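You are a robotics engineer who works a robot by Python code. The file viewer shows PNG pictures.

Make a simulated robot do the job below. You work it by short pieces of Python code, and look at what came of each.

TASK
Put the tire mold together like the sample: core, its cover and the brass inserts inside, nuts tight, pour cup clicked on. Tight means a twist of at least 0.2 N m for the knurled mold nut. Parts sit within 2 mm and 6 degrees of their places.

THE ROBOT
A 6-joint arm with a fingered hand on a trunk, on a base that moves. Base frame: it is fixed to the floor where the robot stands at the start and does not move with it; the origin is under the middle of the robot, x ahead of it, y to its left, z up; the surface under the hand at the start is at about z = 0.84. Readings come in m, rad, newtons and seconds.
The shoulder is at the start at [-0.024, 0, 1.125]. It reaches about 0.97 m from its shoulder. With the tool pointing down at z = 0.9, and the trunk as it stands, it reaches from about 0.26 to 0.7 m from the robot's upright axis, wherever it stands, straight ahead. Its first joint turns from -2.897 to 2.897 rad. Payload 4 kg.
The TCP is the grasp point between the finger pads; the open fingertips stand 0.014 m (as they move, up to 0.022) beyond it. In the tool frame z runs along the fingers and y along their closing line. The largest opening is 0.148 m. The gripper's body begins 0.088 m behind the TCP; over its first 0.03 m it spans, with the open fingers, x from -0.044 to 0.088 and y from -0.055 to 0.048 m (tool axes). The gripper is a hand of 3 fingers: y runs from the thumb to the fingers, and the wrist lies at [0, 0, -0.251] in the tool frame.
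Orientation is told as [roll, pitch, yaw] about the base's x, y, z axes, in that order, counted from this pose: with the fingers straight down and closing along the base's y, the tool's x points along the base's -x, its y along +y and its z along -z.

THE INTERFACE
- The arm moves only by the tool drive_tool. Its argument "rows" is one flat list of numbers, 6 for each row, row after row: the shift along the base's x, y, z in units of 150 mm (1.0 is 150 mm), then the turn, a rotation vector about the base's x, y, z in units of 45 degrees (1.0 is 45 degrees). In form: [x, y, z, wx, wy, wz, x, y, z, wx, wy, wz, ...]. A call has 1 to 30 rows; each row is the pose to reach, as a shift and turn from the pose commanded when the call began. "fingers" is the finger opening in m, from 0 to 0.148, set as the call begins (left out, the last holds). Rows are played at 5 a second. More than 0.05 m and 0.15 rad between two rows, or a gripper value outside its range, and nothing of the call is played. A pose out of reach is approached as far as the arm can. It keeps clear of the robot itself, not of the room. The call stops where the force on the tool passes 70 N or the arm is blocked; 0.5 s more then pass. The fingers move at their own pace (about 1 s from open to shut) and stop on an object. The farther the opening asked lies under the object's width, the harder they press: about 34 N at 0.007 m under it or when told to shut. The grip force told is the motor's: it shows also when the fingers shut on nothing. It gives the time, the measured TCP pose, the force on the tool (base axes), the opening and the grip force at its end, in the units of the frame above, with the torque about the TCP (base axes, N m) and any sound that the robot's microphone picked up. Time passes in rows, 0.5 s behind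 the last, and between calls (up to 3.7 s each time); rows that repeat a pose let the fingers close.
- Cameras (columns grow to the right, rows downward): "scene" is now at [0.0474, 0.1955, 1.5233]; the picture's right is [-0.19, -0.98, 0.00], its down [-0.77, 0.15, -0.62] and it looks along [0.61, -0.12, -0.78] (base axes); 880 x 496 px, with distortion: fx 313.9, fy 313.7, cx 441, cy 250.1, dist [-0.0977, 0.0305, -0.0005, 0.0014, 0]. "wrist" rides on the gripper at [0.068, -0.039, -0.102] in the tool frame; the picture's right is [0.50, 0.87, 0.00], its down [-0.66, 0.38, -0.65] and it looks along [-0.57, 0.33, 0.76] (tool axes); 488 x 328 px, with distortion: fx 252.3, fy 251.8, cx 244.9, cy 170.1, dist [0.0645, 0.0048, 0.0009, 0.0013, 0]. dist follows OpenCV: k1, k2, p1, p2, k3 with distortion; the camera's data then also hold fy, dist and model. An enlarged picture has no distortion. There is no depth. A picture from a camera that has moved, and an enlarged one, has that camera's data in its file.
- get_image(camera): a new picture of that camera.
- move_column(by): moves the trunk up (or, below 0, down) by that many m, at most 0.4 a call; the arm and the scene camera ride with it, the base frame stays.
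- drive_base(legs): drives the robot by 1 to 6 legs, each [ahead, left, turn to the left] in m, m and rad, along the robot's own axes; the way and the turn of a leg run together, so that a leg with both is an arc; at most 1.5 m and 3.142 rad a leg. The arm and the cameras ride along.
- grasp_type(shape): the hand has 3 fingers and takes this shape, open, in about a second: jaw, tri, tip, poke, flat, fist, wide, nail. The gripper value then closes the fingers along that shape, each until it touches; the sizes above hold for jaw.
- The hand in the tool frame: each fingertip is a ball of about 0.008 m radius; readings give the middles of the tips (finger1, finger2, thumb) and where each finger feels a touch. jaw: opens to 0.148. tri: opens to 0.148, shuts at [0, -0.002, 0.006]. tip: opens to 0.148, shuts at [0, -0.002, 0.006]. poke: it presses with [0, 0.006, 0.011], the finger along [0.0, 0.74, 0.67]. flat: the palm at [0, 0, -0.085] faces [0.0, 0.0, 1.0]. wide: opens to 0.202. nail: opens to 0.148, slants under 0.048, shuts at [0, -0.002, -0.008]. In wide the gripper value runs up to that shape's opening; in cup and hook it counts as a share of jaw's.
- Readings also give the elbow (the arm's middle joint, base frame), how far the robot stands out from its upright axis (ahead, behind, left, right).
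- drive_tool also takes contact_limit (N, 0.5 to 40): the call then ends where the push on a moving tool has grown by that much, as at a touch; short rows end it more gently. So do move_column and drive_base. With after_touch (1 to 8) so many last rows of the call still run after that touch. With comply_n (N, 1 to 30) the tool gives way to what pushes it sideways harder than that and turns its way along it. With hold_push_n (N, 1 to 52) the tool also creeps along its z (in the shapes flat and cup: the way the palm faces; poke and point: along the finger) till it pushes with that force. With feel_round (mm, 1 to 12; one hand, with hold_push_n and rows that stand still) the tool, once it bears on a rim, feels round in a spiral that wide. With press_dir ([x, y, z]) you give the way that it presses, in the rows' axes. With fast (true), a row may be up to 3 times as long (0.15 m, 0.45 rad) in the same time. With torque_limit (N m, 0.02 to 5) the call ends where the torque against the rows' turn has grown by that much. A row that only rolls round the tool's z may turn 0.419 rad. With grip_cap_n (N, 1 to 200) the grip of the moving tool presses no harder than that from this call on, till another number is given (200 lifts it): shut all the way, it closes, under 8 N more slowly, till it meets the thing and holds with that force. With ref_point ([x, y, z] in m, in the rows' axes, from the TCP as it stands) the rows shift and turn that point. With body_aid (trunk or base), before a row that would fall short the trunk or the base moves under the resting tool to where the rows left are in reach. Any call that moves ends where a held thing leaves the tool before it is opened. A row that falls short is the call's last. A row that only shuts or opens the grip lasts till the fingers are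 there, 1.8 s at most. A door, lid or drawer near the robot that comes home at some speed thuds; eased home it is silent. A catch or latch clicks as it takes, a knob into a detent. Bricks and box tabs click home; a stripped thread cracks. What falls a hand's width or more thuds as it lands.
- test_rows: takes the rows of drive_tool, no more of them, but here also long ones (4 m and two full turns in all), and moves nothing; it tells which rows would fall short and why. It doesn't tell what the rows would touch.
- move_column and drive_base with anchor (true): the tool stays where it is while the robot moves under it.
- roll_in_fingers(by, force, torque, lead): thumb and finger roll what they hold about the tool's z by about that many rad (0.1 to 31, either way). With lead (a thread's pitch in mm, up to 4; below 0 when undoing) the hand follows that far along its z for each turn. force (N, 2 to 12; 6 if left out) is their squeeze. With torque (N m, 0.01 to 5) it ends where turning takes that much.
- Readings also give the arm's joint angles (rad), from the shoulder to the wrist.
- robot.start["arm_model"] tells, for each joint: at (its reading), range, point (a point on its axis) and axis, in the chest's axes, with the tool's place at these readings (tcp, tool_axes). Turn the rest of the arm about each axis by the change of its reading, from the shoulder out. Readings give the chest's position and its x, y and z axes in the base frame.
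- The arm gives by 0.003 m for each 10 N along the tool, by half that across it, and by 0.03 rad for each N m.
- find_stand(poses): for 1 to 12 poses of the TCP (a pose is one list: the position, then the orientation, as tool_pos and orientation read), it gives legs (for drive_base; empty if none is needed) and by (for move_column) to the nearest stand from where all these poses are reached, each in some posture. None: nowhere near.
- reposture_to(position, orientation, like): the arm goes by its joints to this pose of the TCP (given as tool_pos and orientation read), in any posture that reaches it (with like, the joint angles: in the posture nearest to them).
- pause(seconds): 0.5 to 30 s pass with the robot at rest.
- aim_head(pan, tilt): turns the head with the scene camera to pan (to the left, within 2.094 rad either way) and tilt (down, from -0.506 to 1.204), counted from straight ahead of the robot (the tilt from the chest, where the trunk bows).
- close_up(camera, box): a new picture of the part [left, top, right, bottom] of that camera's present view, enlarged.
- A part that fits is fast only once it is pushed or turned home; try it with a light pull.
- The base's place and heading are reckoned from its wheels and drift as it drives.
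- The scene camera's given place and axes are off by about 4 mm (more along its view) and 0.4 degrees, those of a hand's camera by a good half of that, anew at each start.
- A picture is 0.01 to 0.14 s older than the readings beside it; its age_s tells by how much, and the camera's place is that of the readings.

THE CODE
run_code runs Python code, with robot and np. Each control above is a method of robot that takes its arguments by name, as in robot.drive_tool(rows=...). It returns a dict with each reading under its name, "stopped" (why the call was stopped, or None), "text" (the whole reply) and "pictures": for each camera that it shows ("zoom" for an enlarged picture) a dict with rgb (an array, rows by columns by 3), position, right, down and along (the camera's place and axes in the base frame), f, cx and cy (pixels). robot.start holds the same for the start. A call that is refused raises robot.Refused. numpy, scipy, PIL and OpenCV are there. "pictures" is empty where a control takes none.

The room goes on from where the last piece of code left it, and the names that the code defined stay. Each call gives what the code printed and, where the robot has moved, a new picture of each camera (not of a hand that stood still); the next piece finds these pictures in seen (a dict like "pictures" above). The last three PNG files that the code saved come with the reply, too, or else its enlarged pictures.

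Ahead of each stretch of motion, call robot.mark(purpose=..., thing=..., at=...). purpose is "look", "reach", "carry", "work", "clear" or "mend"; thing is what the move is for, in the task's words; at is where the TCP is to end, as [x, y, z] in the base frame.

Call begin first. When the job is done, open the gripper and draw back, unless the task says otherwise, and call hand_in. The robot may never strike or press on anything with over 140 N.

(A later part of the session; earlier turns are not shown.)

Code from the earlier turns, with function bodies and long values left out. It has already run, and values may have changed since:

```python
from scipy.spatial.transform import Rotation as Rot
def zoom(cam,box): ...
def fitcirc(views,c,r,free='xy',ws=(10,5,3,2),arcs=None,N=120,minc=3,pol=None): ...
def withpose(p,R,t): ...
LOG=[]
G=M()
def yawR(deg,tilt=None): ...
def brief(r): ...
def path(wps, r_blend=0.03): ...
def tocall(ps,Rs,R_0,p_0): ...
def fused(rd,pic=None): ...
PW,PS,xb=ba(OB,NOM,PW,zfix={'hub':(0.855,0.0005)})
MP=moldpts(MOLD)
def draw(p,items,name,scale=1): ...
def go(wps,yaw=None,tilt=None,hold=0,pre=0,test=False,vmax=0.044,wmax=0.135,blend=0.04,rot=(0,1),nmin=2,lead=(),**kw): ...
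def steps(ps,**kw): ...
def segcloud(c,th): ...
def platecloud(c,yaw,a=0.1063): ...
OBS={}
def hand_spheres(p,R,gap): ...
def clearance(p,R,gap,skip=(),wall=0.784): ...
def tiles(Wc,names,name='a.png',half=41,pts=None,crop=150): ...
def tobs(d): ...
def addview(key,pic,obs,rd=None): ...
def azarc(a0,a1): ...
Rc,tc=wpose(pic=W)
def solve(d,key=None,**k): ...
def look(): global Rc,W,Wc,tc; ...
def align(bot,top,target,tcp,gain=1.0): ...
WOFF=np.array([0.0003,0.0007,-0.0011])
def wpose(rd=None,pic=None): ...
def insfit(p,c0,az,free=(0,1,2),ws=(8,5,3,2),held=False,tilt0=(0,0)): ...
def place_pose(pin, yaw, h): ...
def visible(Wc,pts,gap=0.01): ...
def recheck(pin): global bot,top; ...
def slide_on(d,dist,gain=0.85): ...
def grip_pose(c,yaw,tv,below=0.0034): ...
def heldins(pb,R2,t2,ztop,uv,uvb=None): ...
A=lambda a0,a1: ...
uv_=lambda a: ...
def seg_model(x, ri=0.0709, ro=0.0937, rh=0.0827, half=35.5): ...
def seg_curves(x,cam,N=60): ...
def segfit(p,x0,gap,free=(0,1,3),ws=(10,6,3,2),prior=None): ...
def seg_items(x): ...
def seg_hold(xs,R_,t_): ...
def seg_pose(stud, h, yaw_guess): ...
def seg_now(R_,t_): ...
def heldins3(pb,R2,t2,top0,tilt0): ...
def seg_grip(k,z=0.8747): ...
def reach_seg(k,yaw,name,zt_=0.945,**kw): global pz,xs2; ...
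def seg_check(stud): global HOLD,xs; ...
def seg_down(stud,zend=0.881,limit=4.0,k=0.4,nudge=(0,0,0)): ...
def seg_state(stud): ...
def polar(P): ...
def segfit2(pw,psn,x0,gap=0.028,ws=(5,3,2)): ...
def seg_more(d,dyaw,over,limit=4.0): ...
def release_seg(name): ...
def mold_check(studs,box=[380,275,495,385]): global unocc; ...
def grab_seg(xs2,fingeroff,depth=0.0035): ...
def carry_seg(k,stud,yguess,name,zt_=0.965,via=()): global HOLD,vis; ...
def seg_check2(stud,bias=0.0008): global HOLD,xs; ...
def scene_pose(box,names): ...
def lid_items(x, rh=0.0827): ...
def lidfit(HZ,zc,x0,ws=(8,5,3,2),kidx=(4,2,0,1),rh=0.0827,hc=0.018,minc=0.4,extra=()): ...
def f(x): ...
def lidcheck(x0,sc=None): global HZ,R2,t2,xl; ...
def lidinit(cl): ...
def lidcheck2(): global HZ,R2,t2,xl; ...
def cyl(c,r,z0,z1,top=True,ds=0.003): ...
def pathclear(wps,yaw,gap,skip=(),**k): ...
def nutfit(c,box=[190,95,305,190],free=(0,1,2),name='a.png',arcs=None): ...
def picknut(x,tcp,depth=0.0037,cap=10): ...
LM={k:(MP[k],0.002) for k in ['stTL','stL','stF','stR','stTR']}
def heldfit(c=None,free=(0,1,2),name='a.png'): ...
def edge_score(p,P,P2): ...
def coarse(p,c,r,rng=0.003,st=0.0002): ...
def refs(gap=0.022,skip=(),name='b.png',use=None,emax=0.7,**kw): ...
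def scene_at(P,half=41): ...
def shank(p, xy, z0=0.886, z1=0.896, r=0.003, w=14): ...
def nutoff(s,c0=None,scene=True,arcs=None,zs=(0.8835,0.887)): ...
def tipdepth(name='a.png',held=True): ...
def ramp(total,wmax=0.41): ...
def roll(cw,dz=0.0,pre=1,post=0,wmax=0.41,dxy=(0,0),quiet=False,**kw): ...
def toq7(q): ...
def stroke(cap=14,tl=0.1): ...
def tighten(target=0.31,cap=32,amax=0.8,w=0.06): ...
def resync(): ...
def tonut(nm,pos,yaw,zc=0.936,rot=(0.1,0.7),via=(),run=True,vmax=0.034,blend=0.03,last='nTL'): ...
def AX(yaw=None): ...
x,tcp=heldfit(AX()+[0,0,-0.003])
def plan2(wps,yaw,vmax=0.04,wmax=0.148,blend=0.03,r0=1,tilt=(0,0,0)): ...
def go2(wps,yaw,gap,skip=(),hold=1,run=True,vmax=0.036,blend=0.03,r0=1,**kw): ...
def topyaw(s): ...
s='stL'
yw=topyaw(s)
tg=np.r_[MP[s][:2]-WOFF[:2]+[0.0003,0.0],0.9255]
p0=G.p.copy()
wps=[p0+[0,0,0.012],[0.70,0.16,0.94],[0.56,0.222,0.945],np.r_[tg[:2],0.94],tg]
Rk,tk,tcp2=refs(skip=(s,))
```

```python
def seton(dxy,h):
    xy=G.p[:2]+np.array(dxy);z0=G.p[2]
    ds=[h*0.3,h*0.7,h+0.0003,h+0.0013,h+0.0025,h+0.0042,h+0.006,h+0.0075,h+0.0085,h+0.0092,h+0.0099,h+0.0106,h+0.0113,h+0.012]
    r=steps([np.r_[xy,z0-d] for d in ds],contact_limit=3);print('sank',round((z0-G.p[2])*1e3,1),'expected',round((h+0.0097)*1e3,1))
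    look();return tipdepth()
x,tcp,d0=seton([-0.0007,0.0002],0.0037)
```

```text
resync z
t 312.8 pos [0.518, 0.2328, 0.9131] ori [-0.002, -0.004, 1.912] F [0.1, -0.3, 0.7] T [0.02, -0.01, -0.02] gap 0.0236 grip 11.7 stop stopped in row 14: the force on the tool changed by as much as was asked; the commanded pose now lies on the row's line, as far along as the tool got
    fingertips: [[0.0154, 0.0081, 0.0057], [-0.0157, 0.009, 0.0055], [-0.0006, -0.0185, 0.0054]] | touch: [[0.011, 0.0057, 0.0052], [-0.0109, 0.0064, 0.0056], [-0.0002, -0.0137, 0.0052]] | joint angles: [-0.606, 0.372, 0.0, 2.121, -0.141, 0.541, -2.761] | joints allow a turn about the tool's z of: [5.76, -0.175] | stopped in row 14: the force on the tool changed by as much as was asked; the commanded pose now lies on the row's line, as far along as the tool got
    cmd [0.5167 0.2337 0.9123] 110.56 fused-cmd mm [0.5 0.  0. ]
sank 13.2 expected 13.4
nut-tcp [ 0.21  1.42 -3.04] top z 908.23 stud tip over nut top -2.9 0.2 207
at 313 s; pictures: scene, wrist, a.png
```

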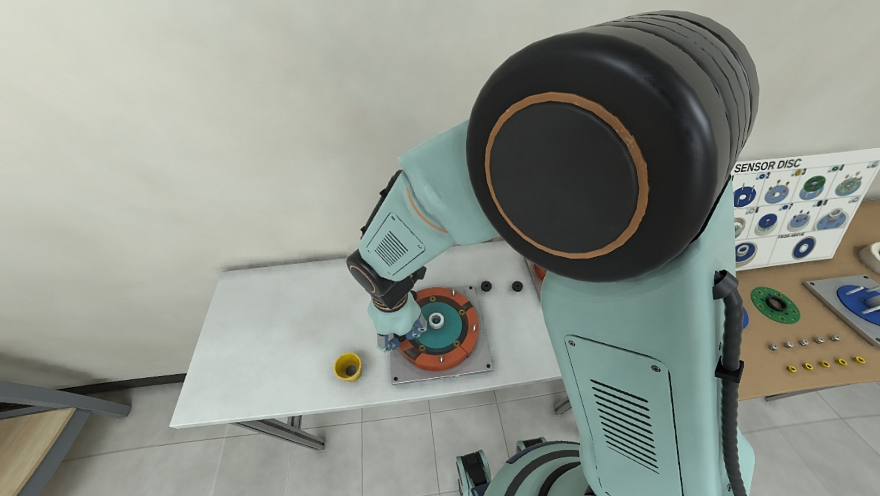

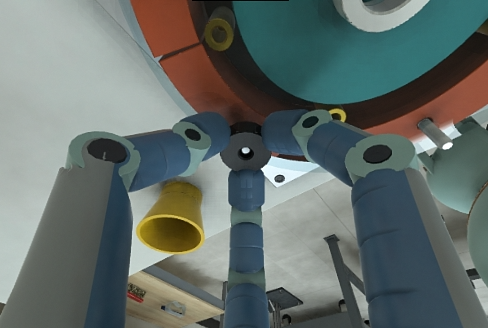

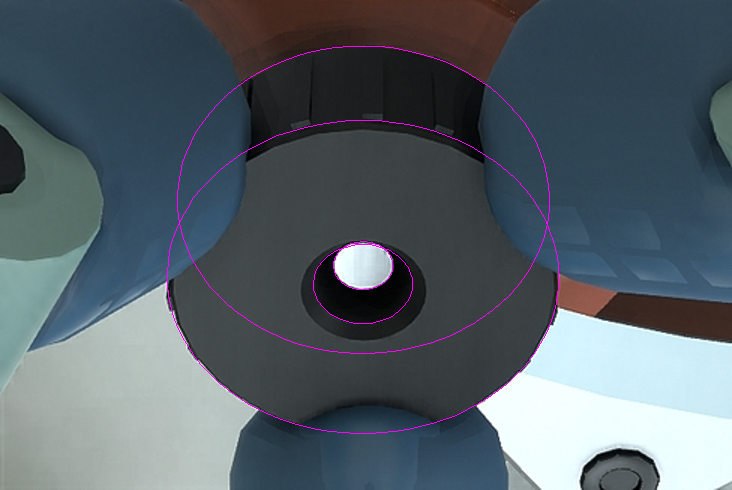

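```python
QL=2.84
def stroke(cap=14,tl=0.1,back=True):
    if back: roll(toq7(-QL),fingers=0.029)
    a=toq7(QL)
    return roll(a,dz=-0.001*a/6.283,fingers=0.0,grip_cap_n=cap,torque_limit=tl,pre=1 if back else 0)
def screw(d,n=5,first=True):
    for i in range(n):
        r=stroke(back=not(first and i==0));look();x,tcp,d2=tipdepth()
        print('    off axis',np.round((x[:3]-tcp-AX())*1e3,1))
        if r['stopped'] or d2-d<0.0005: break
        d=d2
    return r,d2
robot.mark(purpose='work',thing='knurled mold nut',at=[float(G.p[0]),float(G.p[1]),0.907])
r,d=screw(d0)
```

```text
t 316.2 (+3.4) turned 5.60 yaw -210.4 q7 2.838 pos [0.5175, 0.2334, 0.9109] F [2.3, -0.5, 0.0] T [-0.04, -0.03, 0.0] gap 0.0239 grip 14.0 stop None
nut-tcp [-0.56  1.35 -3.13] top z 906.29 stud tip over nut top -2.1 0.2 206
    off axis [-0.2  0.5 -3.1]
t 320.5 (+4.3) turned -5.68 yaw 115.0 q7 -2.845 pos [0.5173, 0.2333, 0.9106] F [-0.1, 0.4, -0.8] T [0.01, 0.02, 0.0] gap 0.0285 grip 0.0 stop None
t 324.3 (+3.8) turned 5.69 yaw -210.8 q7 2.852 pos [0.5171, 0.2338, 0.9088] F [2.6, -1.2, -0.6] T [-0.01, -0.02, 0.02] gap 0.0257 grip 14.3 stop None
nut-tcp [-0.21  1.99 -1.79] top z 905.69 stud tip over nut top -1.4 0.21 206
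    off axis [ 0.2  1.1 -1.8]
t 328.2 (+3.9) turned -5.69 yaw 115.4 q7 -2.854 pos [0.5172, 0.233, 0.9097] F [-1.2, 0.9, -0.2] T [-0.02, -0.03, -0.02] gap 0.0264 grip 0.2 stop None
t 332.3 (+4.1) turned 5.69 yaw -210.9 q7 2.84 pos [0.5162, 0.2338, 0.9091] F [-0.2, -0.5, 0.3] T [0.04, 0.04, 0.03] gap 0.0246 grip 13.1 stop None
nut-tcp [-0.12  1.94 -2.03] top z 905.76 stud tip over nut top -1.1 0.16 207
    off axis [ 0.3  1.1 -2. ]
at 332 s; pictures: scene, wrist, a.png
```

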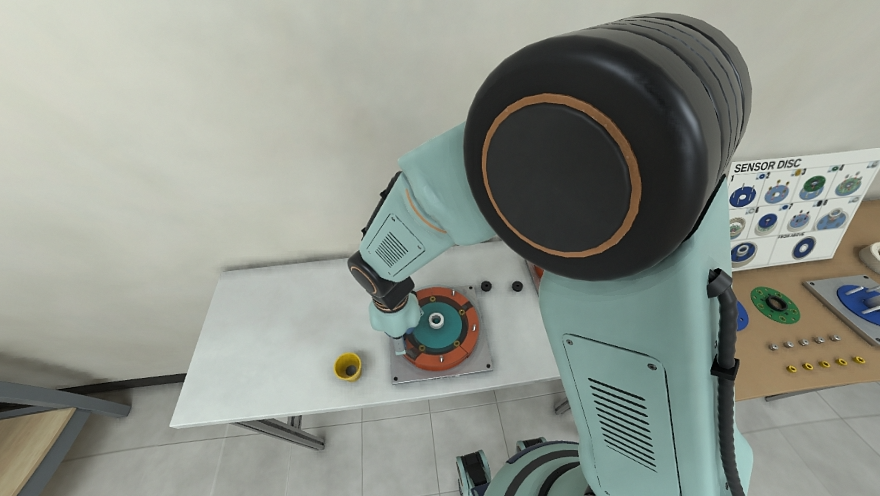

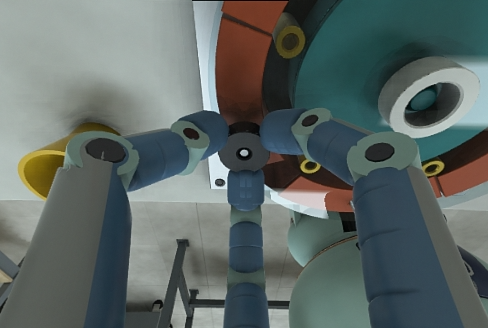

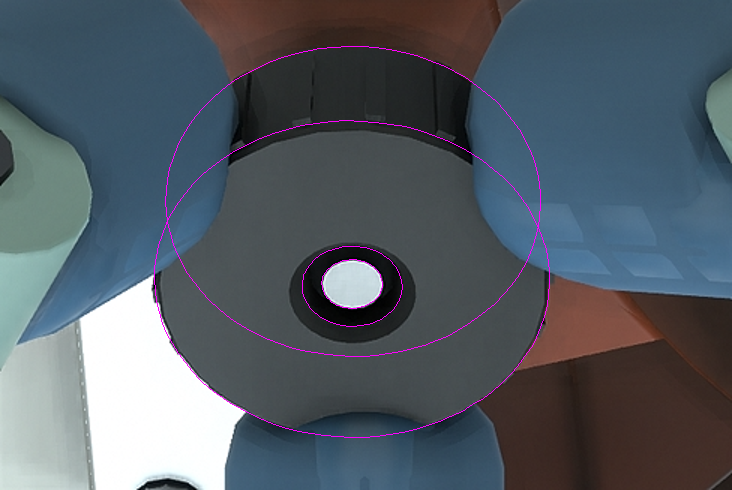

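```python
def stroke(cap=14,tl=0.1,back=True,corr=np.zeros(3)):
    if back: roll(toq7(-QL),fingers=0.034,dxy=corr[:2],dz=corr[2])
    a=toq7(QL)
    return roll(a,dz=-0.001*a/6.283,fingers=0.0,grip_cap_n=cap,torque_limit=tl,pre=1 if back else 0)
def screw(d,n=5,first=True,corr=np.zeros(3)):
    for i in range(n):
        r=stroke(back=not(first and i==0),corr=corr);look();x,tcp,d2=tipdepth()
        e=x[:3]-tcp-AX()+[0,0,0.0032];print('    off axis',np.round(e*1e3,1))
        corr=np.where(np.abs(e)>0.0005,0.6*e,0)
        if r['stopped'] or d2-d<0.0005: break
        d=d2
    G.corr=corr
    return r,d2
r,d=screw(d,n=4,first=False,corr=np.array([0.0002,0.0008,0.001]))
```

```text
t 336.8 (+4.5) turned -5.68 yaw 114.6 q7 -2.829 pos [0.5169, 0.2341, 0.9099] F [-0.2, -1.3, 0.3] T [-0.03, -0.01, -0.01] gap 0.0355 grip 0.1 stop None
t 341.4 (+4.6) turned 5.67 yaw -210.2 q7 2.84 pos [0.5171, 0.2351, 0.9093] F [0.5, 0.1, -0.7] T [0.03, -0.03, 0.02] gap 0.023 grip 13.6 stop None
nut-tcp [-0.4   0.86 -2.29] top z 904.66 stud tip over nut top -0.2 0.18 207
    off axis [-0.   0.   0.9]
t 345.9 (+4.5) turned -5.68 yaw 115.2 q7 -2.85 pos [0.5163, 0.2341, 0.9091] F [-0.1, 0.4, 0.8] T [-0.03, -0.02, -0.02] gap 0.0346 grip 0.0 stop None
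t 350.2 (+4.3) turned 5.69 yaw -210.8 q7 2.845 pos [0.516, 0.2349, 0.909] F [2.2, 1.8, -0.4] T [0.06, -0.01, 0.02] gap 0.0216 grip 10.6 stop None
nut-tcp [-0.77  0.55 -3.38] top z 903.51 stud tip over nut top 0.9 0.48 151
    off axis [-0.4 -0.3 -0.2]
t 354.7 (+4.5) turned -5.69 yaw 114.9 q7 -2.824 pos [0.5155, 0.2345, 0.9094] F [-0.1, -0.1, 0.5] T [0.0, -0.03, -0.01] gap 0.0336 grip 0.0 stop None
t 358.6 (+3.9) turned 3.95 yaw -111.2 q7 1.101 pos [0.5184, 0.2376, 0.9082] F [2.4, 7.3, -0.2] T [-0.01, 0.0, 0.01] gap 0.0205 grip 13.7 stop stopped in row 14: the torque grew by the amount asked; the commanded pose is now the measured one
nut-tcp [-2.04 -3.33 -2.96] top z 904.35 stud tip over nut top 1.2 0.48 166
    off axis [-1.3 -2.8  0.2]
at 359 s; pictures: scene, wrist, a.png
```

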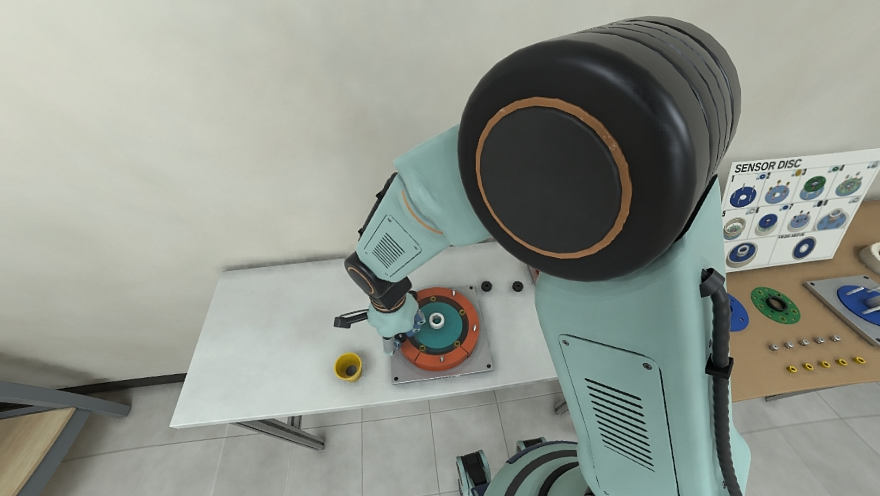

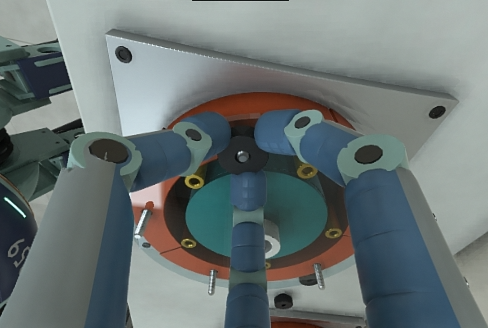

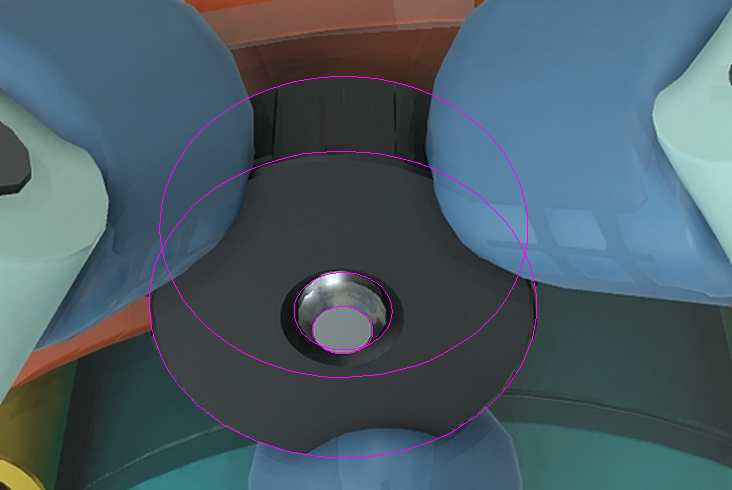

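```python
resync()
e=x[:3]-tcp-AX()
r=go([G.p+[e[0]*0.9,e[1]*0.9,0.0]],tilt=[0,0,0],nmin=2,pre=1,fingers=0.033)
r=tighten(amax=1.2);print(r['text'].split('\n')[8:10])
look();x,tcp,d2=tipdepth();print(np.round((x[:3]-tcp-AX())*1e3,1))
```

```text
resync [0.5178 0.2381 0.9083] -111.11953088245787 [-0.0004 -0.0006  0.    ]
t 360.9 pos [0.5174, 0.2361, 0.9081] ori [-0.008, -0.001, -1.934] F [0.1, 0.1, 0.5] T [0.01, -0.05, 0.02] gap 0.033 grip 0.2 stop None
    fingertips: [[0.0209, 0.0129, 0.0062], [-0.0224, 0.0129, 0.0058], [-0.0002, -0.0238, 0.0061]] | joint angles: [-0.607, 0.386, 0.0, 2.112, -0.136, 0.543, 1.082] | joints allow a turn about the tool's z of: [1.92, -4.014]
    cmd [0.5187 0.2399 0.9083] -111.12 n 3 fused-cmd mm [-1.1 -3.5 -0.9]
t 364.3 (+3.4) turned 0.43 yaw -135.7 q7 1.522 pos [0.5192, 0.2374, 0.907] F [1.0, 0.3, 0.4] T [-0.06, 0.01, 0.32] gap 0.0203 grip 31.6 stop stopped in row 10: the torque grew by the amount asked; the commanded pose is now the measured one
['fingertips: [[0.014, 0.0052, 0.005], [-0.015, 0.0127, 0.0059], [-0.0004, -0.0164, 0.0048]]', 'touch: [[0.0085, 0.005, 0.0053], [-0.0119, 0.0088, 0.0051], [-0.0011, -0.0109, 0.0049]]']
nut-tcp [-2.45 -1.95 -1.59] top z 903.75 stud tip over nut top 1.3 0.37 151
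[-1.5 -1.8 -1.6]
at 364 s; pictures: scene, wrist, a.png
```

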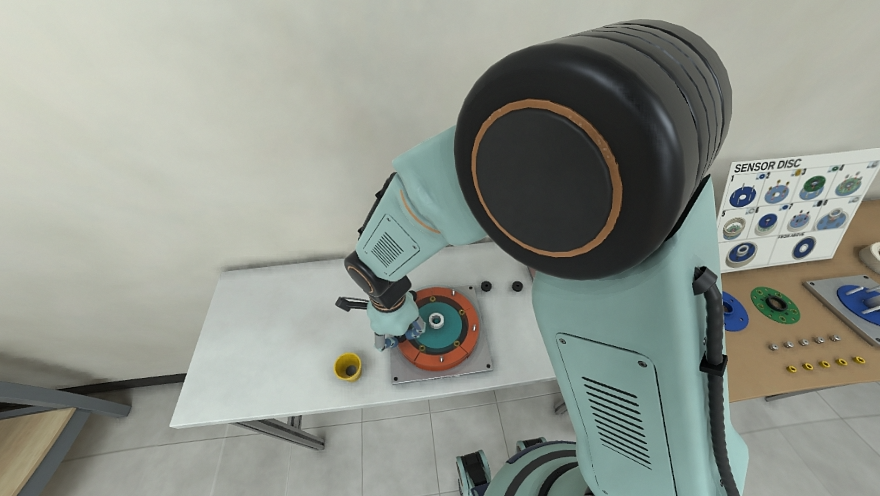

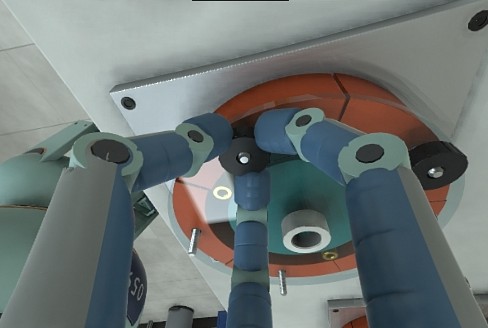

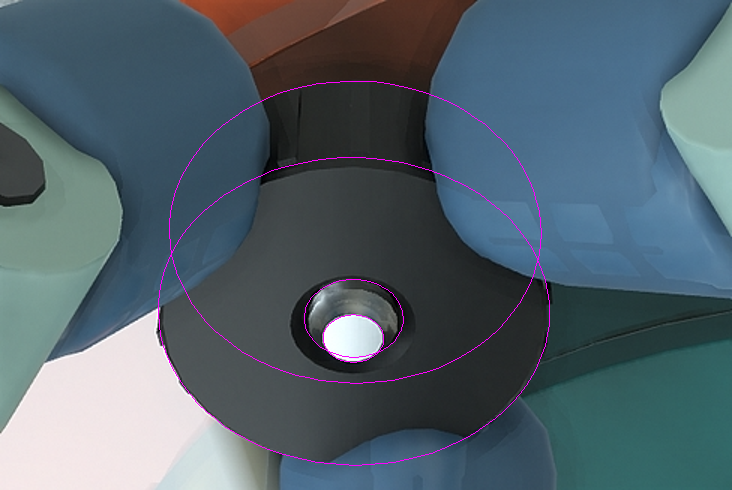

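```python
OBS['nL']=cyl(MP['stL'],0.0133,0.8905,0.9025)
def tonut(pos,yaw,last,zc=0.938,via=(),vmax=0.04,blend=0.03,r0=2):
    robot.mark(purpose='clear',thing='knurled mold nut',at=[float(G.p[0]),float(G.p[1]),zc])
    steps([G.p],fingers=0.033);resync()
    tg=np.r_[np.array(pos[:2])-WOFF[:2],0.874];p0=G.p.copy()
    wps=[np.r_[p0[:2],zc]]+list(via)+[np.r_[tg[:2],zc-0.015],tg]
    ps,Rs=plan2(wps,yaw,vmax=vmax,blend=blend,r0=r0);cl=[clearance(p+WOFF,R,0.032,(last,))[0] for p,R in zip(ps,Rs)]
    assert min(cl[2:])[0]>0.004,cl
    robot.mark(purpose='reach',thing='knurled mold nut',at=[float(tg[0]),float(tg[1]),0.858])
    r=go2(wps,yaw,0.032,skip=(last,),vmax=vmax,blend=blend,r0=r0);look();return r
n4=PW['nut4']+[-0.0015,0,0]
r=tonut(n4,-50,'nL')
z=withpose(zoom('wrist',[190,95,305,190]),Rc,tc)
x,tcp=nutfit(coarse(z,n4,0.013,rng=0.005,st=0.0004))
```

```text
t 365.4 pos [0.5188, 0.2372, 0.9072] ori [-0.003, -0.01, -2.377] F [0.1, 0.4, -0.4] T [-0.01, 0.01, -0.01] gap 0.0334 grip 0.0 stop None
    mean force: [0.59, 0.08, -0.15] | fingertips: [[0.0219, 0.012, 0.0047], [-0.021, 0.0128, 0.0061], [0.0004, -0.0247, 0.0057]] | joint angles: [-0.607, 0.393, 0.0, 2.105, -0.14, 0.548, 1.529] | joints allow a turn about the tool's z of: [1.396, -4.538]
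    cmd [0.5195 0.2373 0.9061] -135.68 fused-cmd mm [-0.7 -0.3  0.1]
resync [0.5188 0.237  0.9062] -136.21472073313498 [-0.0039  0.0091  0.    ]
14 [(6, 'lid'), (17, 'studs'), (17, 'studs'), (17, 'lid'), (15, 'lid'), (20, 'lid'), (14, 'studs'), (24, 'lid'), (41, 'lid'), (56, 'nut4'), (42, 'sample'), (27, 'nut4'), (13, 'nut4'), (9, 'nut4')]
t 368.5 pos [0.615, -0.0672, 0.8745] ori [-0.005, 0.004, -0.871] F [-0.5, -0.7, -0.6] T [-0.05, -0.03, 0.01] gap 0.0338 grip 0.0 stop None
    fingertips: [[0.0219, 0.012, 0.0047], [-0.02, 0.0115, 0.0057], [-0.0003, -0.0252, 0.0058]] | joint angles: [0.152, 0.489, 0.0, 2.011, 0.04, 0.517, -0.885] | joints allow a turn about the tool's z of: [3.84, -2.094]
    cmd [ 0.614  -0.0668  0.874 ] -50 fused-cmd mm [ 1.2 -0.6 -0.2]
nut [615.7 -66.7 851.8] tilt [0. 0.] 0.24 217 nut-tcp [  0.06   0.06 -21.15]
at 368 s; pictures: scene, wrist, a.png
```

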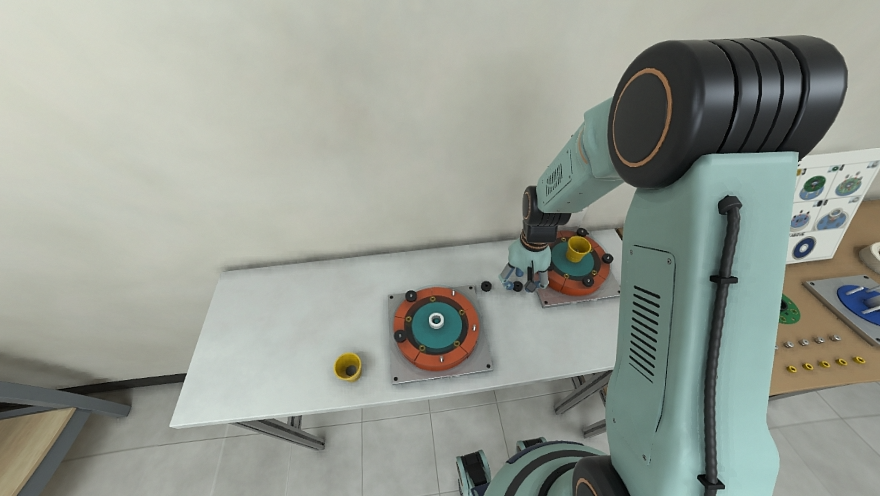

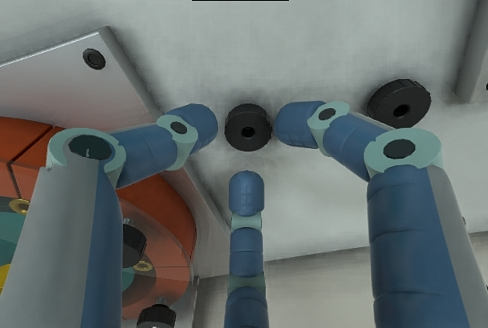

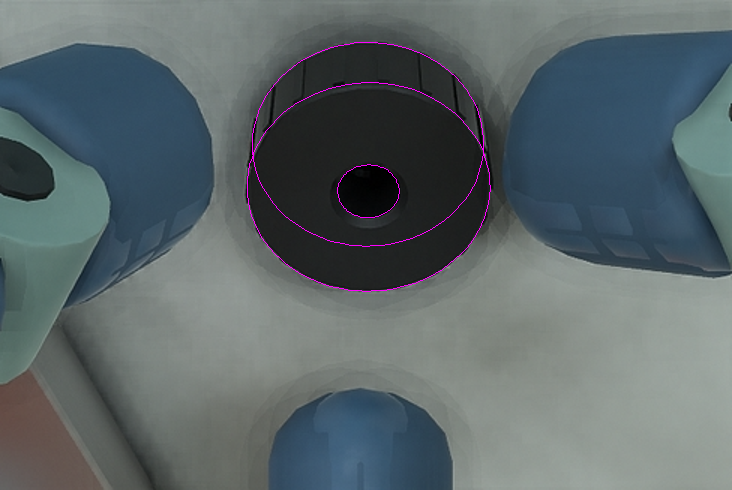

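```python
sp=scene_pose([380,275,495,385],['sBL','sBR','sTR'])
col=fitcirc(sp,MP['collar'],0.010,'xy',ws=(5,3,2));print('collar',col)
it=[('circ',col[0][:3],0.016),('circ',np.r_[col[0][:2],0.8887],0.0965)]+[('circ',np.r_[MP[k][:2],0.902],0.013) for k in('stTL','stL')]
draw(sp,it,'b.png',1.6)
r=picknut(np.r_[x[:3]-AX(),0,0],tcp,depth=0.004,cap=12)
x,tcp=heldfit(AX()+[0,0,-0.003]);G.nrel=x[:3]-tcp;print('off axis',(G.nrel-AX())*1e3)
```

```text
pnp d [-0.04 -0.03  0.05 -0.    0.   -0.01] res [-0.2 -0.1  0.2  0.1  0.   0. ]
collar (array([0.5393, 0.1542, 0.9017, 0.01  ]), 0.07626992461973459, 120)
t 369.8 pos [0.6155, -0.0666, 0.8586] ori [-0.006, 0.004, -0.874] F [-0.1, 0.2, -0.5] T [-0.02, -0.04, 0.0] gap 0.0338 grip 0.1 stop None
    fingertips: [[0.0219, 0.012, 0.0047], [-0.02, 0.0115, 0.0057], [-0.0003, -0.0252, 0.0058]] | joint angles: [0.148, 0.524, 0.0, 2.014, 0.04, 0.48, -0.88] | joints allow a turn about the tool's z of: [3.84, -2.094]
    cmd [ 0.6147 -0.0661  0.8569] -50 fused-cmd mm [ 0.2 -0.2  0.8]
t 371.2 pos [0.6145, -0.0669, 0.8571] ori [-0.004, 0.004, -0.874] F [0.2, 0.4, -0.1] T [-0.02, -0.02, 0.04] gap 0.0214 grip 12.0 stop None
    mean force: [-0.07, 0.01, 0.02] | fingertips: [[0.016, 0.0105, 0.0051], [-0.0163, 0.0081, 0.0056], [-0.0002, -0.0173, 0.0044]] | touch: [[0.0113, 0.0071, 0.0048], [-0.0117, 0.0062, 0.0065], [0.0002, -0.0122, 0.005]] | joint angles: [0.148, 0.525, 0.0, 2.014, 0.04, 0.478, -0.881] | joints allow a turn about the tool's z of: [3.84, -2.094]
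    cmd [ 0.6147 -0.0661  0.8569] -50 fused-cmd mm [-0.2 -0.4 -0.2]
nut-tcp [ 0.14 -0.31 -2.5 ] tilt [0. 0.] 0.27 240
off axis [ 0.0555  0.6273 -2.4997]
at 371 s; pictures: scene, wrist, b.png, a.png
```

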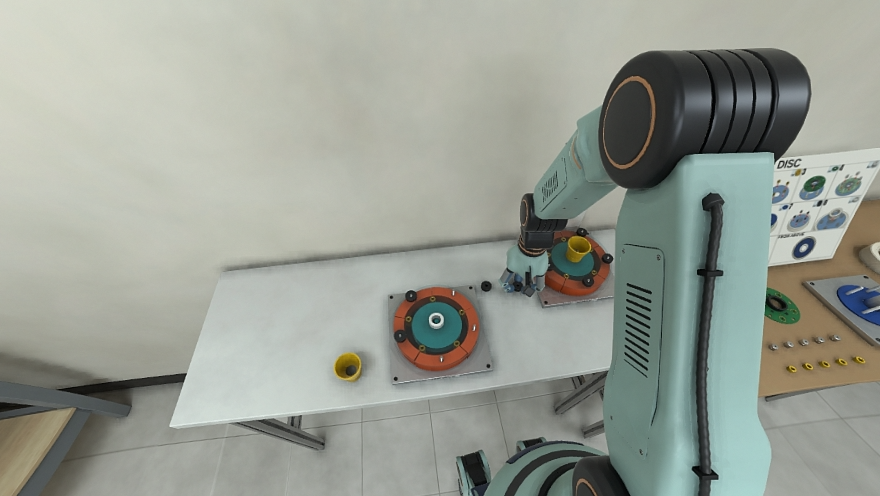

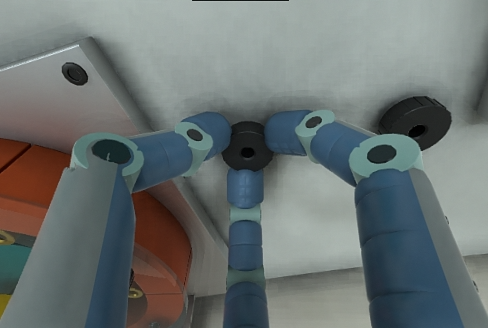

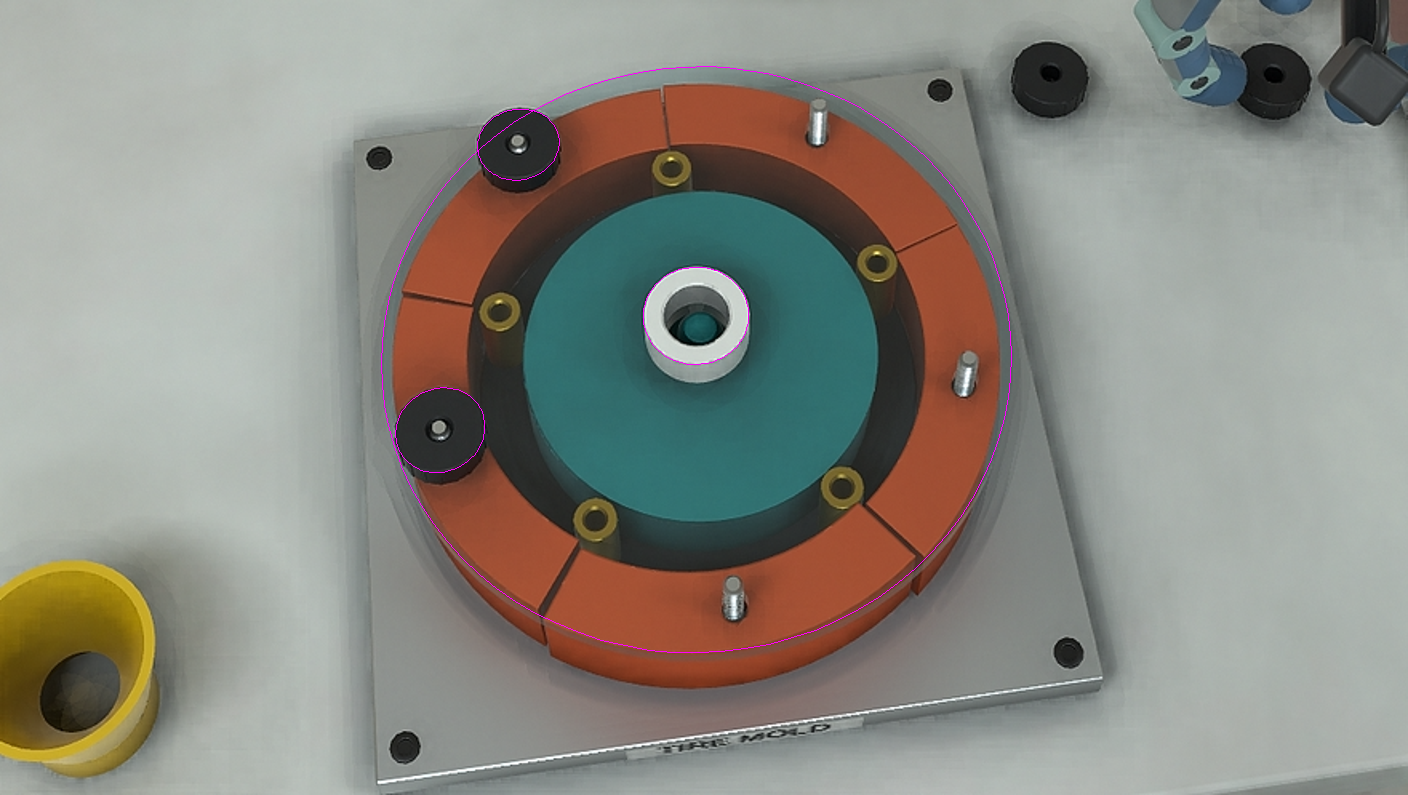

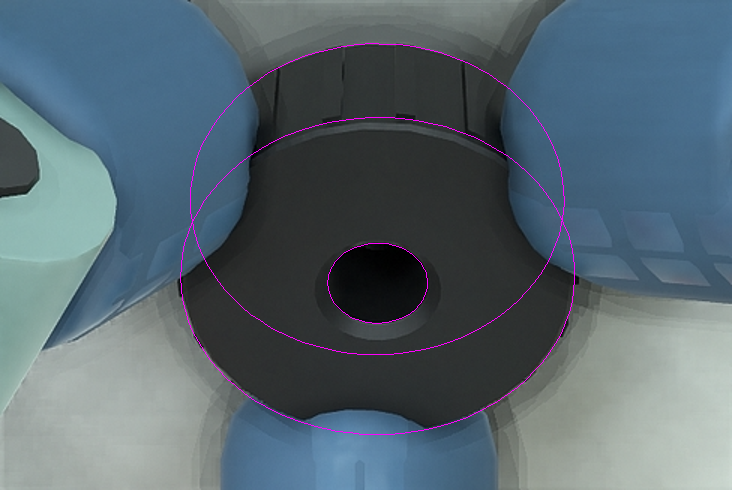

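```python
MP['collar']=col[0][:3].copy();LM['collar']=(MP['collar'],0.016)
del OBS['nut4']
def topyaw(s): return float(np.degrees(np.arctan2(MP[s][1],MP[s][0]-0.171))+79)
def carry(s,via=()):
    yw=topyaw(s);tg=np.r_[MP[s][:2]-WOFF[:2],0.925];p0=G.p.copy()
    d=tg[:2]-p0[:2];d/=np.linalg.norm(d)
    wps=[p0+[0,0,0.02],np.r_[p0[:2]+0.012*d,0.94]]+list(via)+[np.r_[tg[:2],0.942],tg]
    ps,Rs=plan2(wps,yw,r0=3);cl=[clearance(p+WOFF,R,0.022)[0] for p,R in zip(ps,Rs)];assert min(cl)[0]>0.003,cl
    robot.mark(purpose='carry',thing='knurled mold nut',at=[float(tg[0]),float(tg[1]),0.912])
    return go2(wps,yw,0.022,r0=3,hold=2)
s='stR';r=carry(s)
off=nutoff(s,AX()+[0,0,-0.0028],scene=False)
Rk,tk,tcp2=refs(skip=(s,));print('by landmarks',np.round((G.nrel+tcp2-MP[s]-[0,0,0.0126])*1e3,2))
```

```text
21 [(22, 'splate'), (24, 'splate'), (28, 'splate'), (33, 'splate'), (39, 'sample'), (41, 'sample'), (48, 'sample'), (60, 'sample'), (74, 'sample'), (74, 'nut3'), (66, 'lid'), (52, 'lid'), (42, 'lid'), (37, 'lid'), (34, 'studs'), (25, 'studs'), (22, 'studs'), (21, 'studs'), (18, 'studs'), (15, 'studs'), (14, 'studs')]
t 375.9 pos [0.5079, 0.0761, 0.9243] ori [0.001, 0.003, 1.599] F [-0.3, -0.8, 0.0] T [0.01, 0.01, -0.02] gap 0.0214 grip 11.4 stop None
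    mean force: [0.08, -0.14, -0.19] | fingertips: [[0.016, 0.0105, 0.0051], [-0.015, 0.0081, 0.0055], [-0.0002, -0.0173, 0.0044]] | touch: [[0.0102, 0.006, 0.0045], [-0.0107, 0.0059, 0.006], [0.0, -0.0131, 0.0048]] | joint angles: [-0.23, 0.199, 0.0, 2.347, -0.072, 0.469, -2.878] | joints allow a turn about the tool's z of: [5.76, 0.0]
    cmd [0.509  0.0764 0.925 ] 91.84 fused-cmd mm [-0.6 -0.3 -0.9]
nut-tcp [ 0.11  0.17 -2.48] tilt [0. 0.] 0.33 238
lat -1.48 [-0.83 -0.55  0.  ] width err -0.09 readings off [-1.1  -0.1   4.27] => off [0.88 1.21 4.27]
stTR [0.1  2.08] 0.39 116 True | sTL [-0.96  0.17] 0.37 78 False | sBL [0.47 0.98] 0.19 66 False | collar [-0.5   2.92] 0.13 81 True | ipFL [0.16 1.35] 0.27 106 True | ipR [-0.12  1.73] 0.32 105 True | ipT [-0.38  1.68] 0.33 116 True | 
pnp d [ 0.03 -1.89 -0.2   1.02  0.22 -1.  ] res [ 2.2 -0.8  0.  -3.   1.2  1.9 -0.7  0.5 -2.9  0.2]
tcp by picture [508.13  75.07 923.05] by readings [508.05  76.82 923.18] cmd+W [509.27  77.08 923.9 ]
by landmarks [-1.02 -1.84  4.14]
at 376 s; pictures: scene, wrist, a.png, b.png
```

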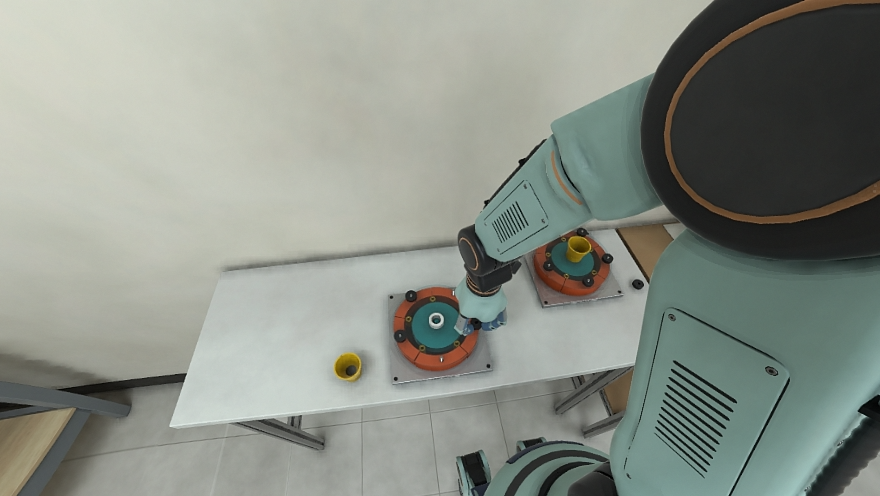

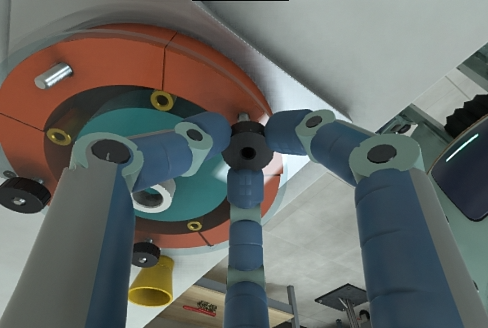

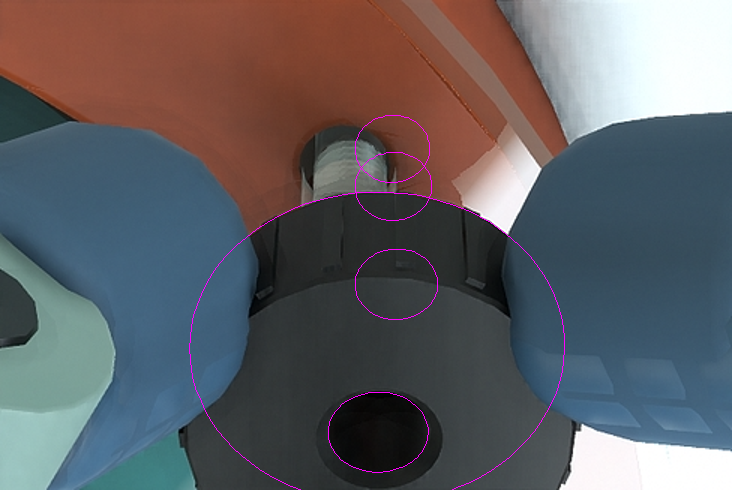

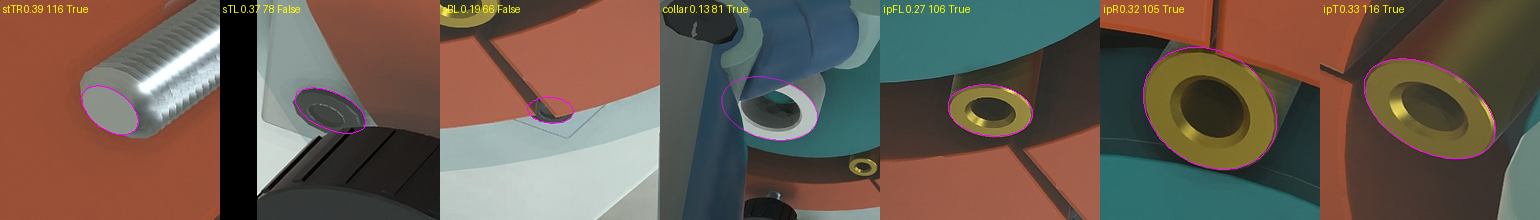

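```python
x,tcp,d0=seton([0.0007,0.0012],0.0041)
print(np.round((x[:3]-tcp-AX())*1e3,1))
```

```text
resync z
t 377.6 pos [0.5076, 0.0772, 0.9195] ori [0.001, 0.002, 1.597] F [0.9, 0.5, -0.7] T [-0.01, -0.01, 0.03] gap 0.0216 grip 11.7 stop stopped in row 6: the force on the tool changed by as much as was asked; the commanded pose now lies on the row's line, as far along as the tool got
    fingertips: [[0.016, 0.0105, 0.0051], [-0.016, 0.0073, 0.0054], [-0.0002, -0.0173, 0.0044]] | touch: [[0.0113, 0.0074, 0.0046], [-0.0109, 0.0062, 0.0059], [0.0002, -0.0124, 0.0053]] | joint angles: [-0.234, 0.215, 0.0, 2.347, -0.075, 0.456, -2.871] | joints allow a turn about the tool's z of: [5.76, 0.0] | stopped in row 6: the force on the tool changed by as much as was asked; the commanded pose now lies on the row's line, as far along as the tool got
    cmd [0.5097 0.0776 0.919 ] 91.84 fused-cmd mm [-1.6 -0.1  0. ]
sank 6.0 expected 13.8
nut-tcp [ 0.09  0.25 -2.55] top z 915.63 stud tip over nut top -3.0 0.24 207
[-0.4 -0.5 -2.5]
at 378 s; pictures: scene, wrist, a.png
```

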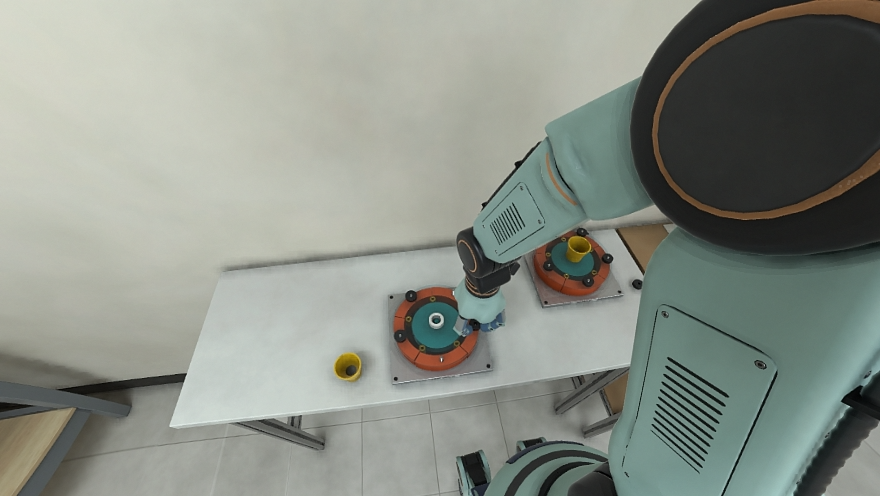

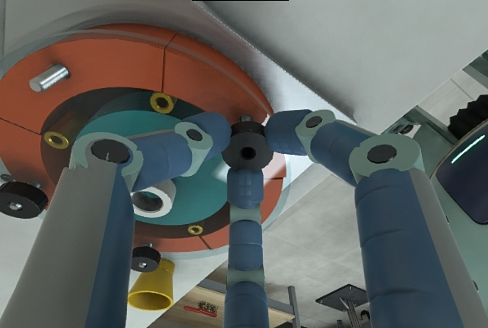

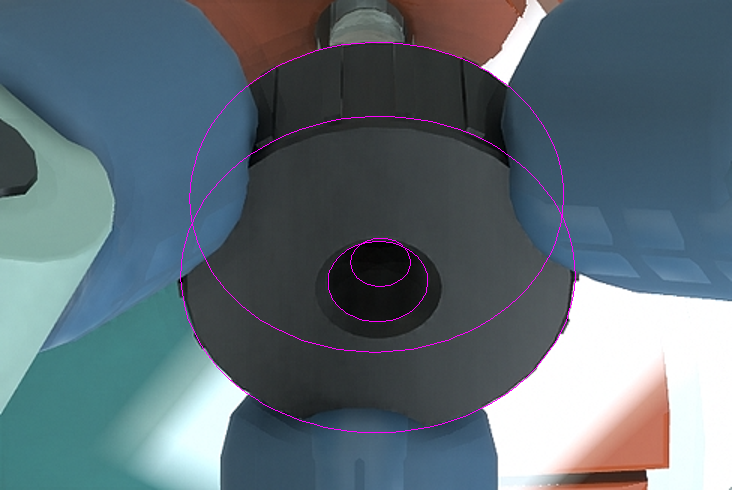

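```python
x,tcp=heldfit(G.nrel);G.nrel=x[:3]-tcp
Rk,tk,tcp2=refs(use=['stTR','ipR','ipT','ipFL']);print('by landmarks',np.round((G.nrel+tcp2-MP[s]-[0,0,0.0126])*1e3,2))
z=withpose(zoom('wrist',[205,95,287,160]),Rk,tk)
draw(z,[('circ',np.r_[MP[s][:2],zz],0.003) for zz in (0.8827,0.8887,0.9028)],'c.png',1.5)
```

```text
nut-tcp [ 0.14  0.27 -2.55] tilt [0. 0.] 0.28 241
stTR [-0.08  1.61] 0.41 117 True | ipR [-0.27  1.26] 0.34 104 True | ipT [-0.65  1.14] 0.23 116 True | ipFL [0.02 0.81] 0.32 109 True | 
pnp d [ 0.1  -1.56  0.    1.21  0.11 -1.44] res [ 2.8 -0.9 -1.   0.4 -3.3 -0.2  1.1  1.2]
tcp by picture [508.72  76.63 918.26] by readings [508.55  78.01 918.18] cmd+W [509.97  78.28 917.86]
by landmarks [-0.41 -0.18 -0.72]
at 378 s; pictures: a.png, b.png, c.png
```

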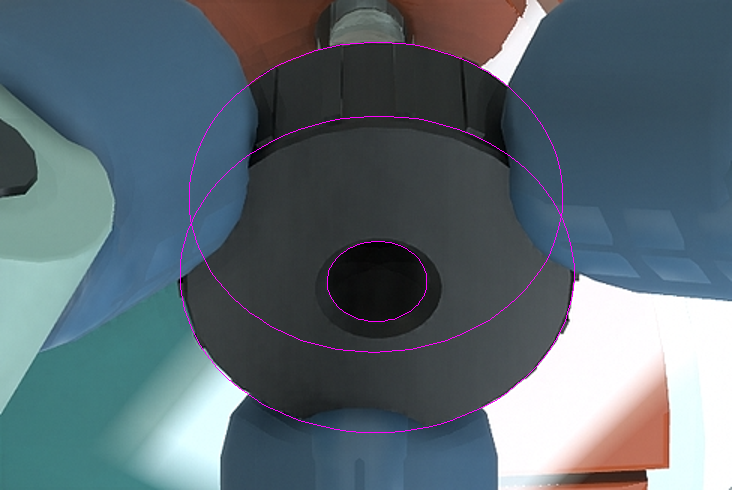

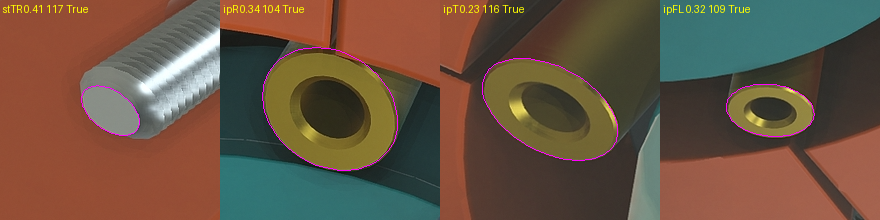

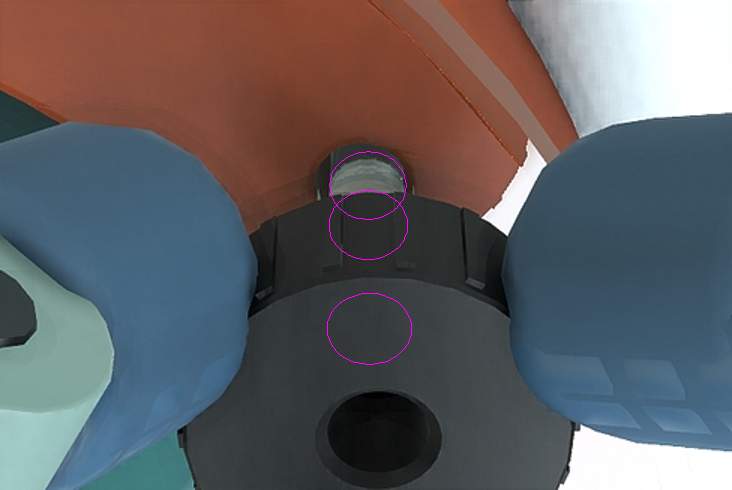

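```python
xy=G.p[:2]+[0.0005,0.0003];z0=G.p[2]
r=steps([np.r_[xy,z0-d] for d in (0.0003,0.0012,0.0025,0.004,0.0055,0.007,0.008,0.0087,0.0094,0.0101,0.0108)],contact_limit=3.5);print('sank',(z0-G.p[2])*1e3)
look();x,tcp,d0=tipdepth();print(np.round((x[:3]-tcp-AX())*1e3,1))
```

```text
t 380.0 pos [0.5101, 0.0765, 0.9121] ori [0.001, 0.003, 1.597] F [-0.9, 0.7, -0.7] T [-0.01, -0.01, 0.0] gap 0.0216 grip 11.8 stop None
    fingertips: [[0.0158, 0.0099, 0.0046], [-0.0153, 0.01, 0.0054], [-0.0002, -0.0173, 0.0044]] | touch: [[0.0122, 0.0069, 0.0054], [-0.0112, 0.0061, 0.0044], [0.0005, -0.0114, 0.0054]] | joint angles: [-0.234, 0.239, 0.0, 2.347, -0.079, 0.429, -2.864] | joints allow a turn about the tool's z of: [5.76, -0.175]
    cmd [0.5102 0.0779 0.9082] 91.84 fused-cmd mm [-0.  -0.4  3. ]
sank 10.800000000000033
nut-tcp [ 0.15 -0.09 -2.16] top z 908.01 stud tip over nut top -2.9 0.23 202
[-0.4 -0.9 -2.2]
at 380 s; pictures: scene, wrist, a.png
```

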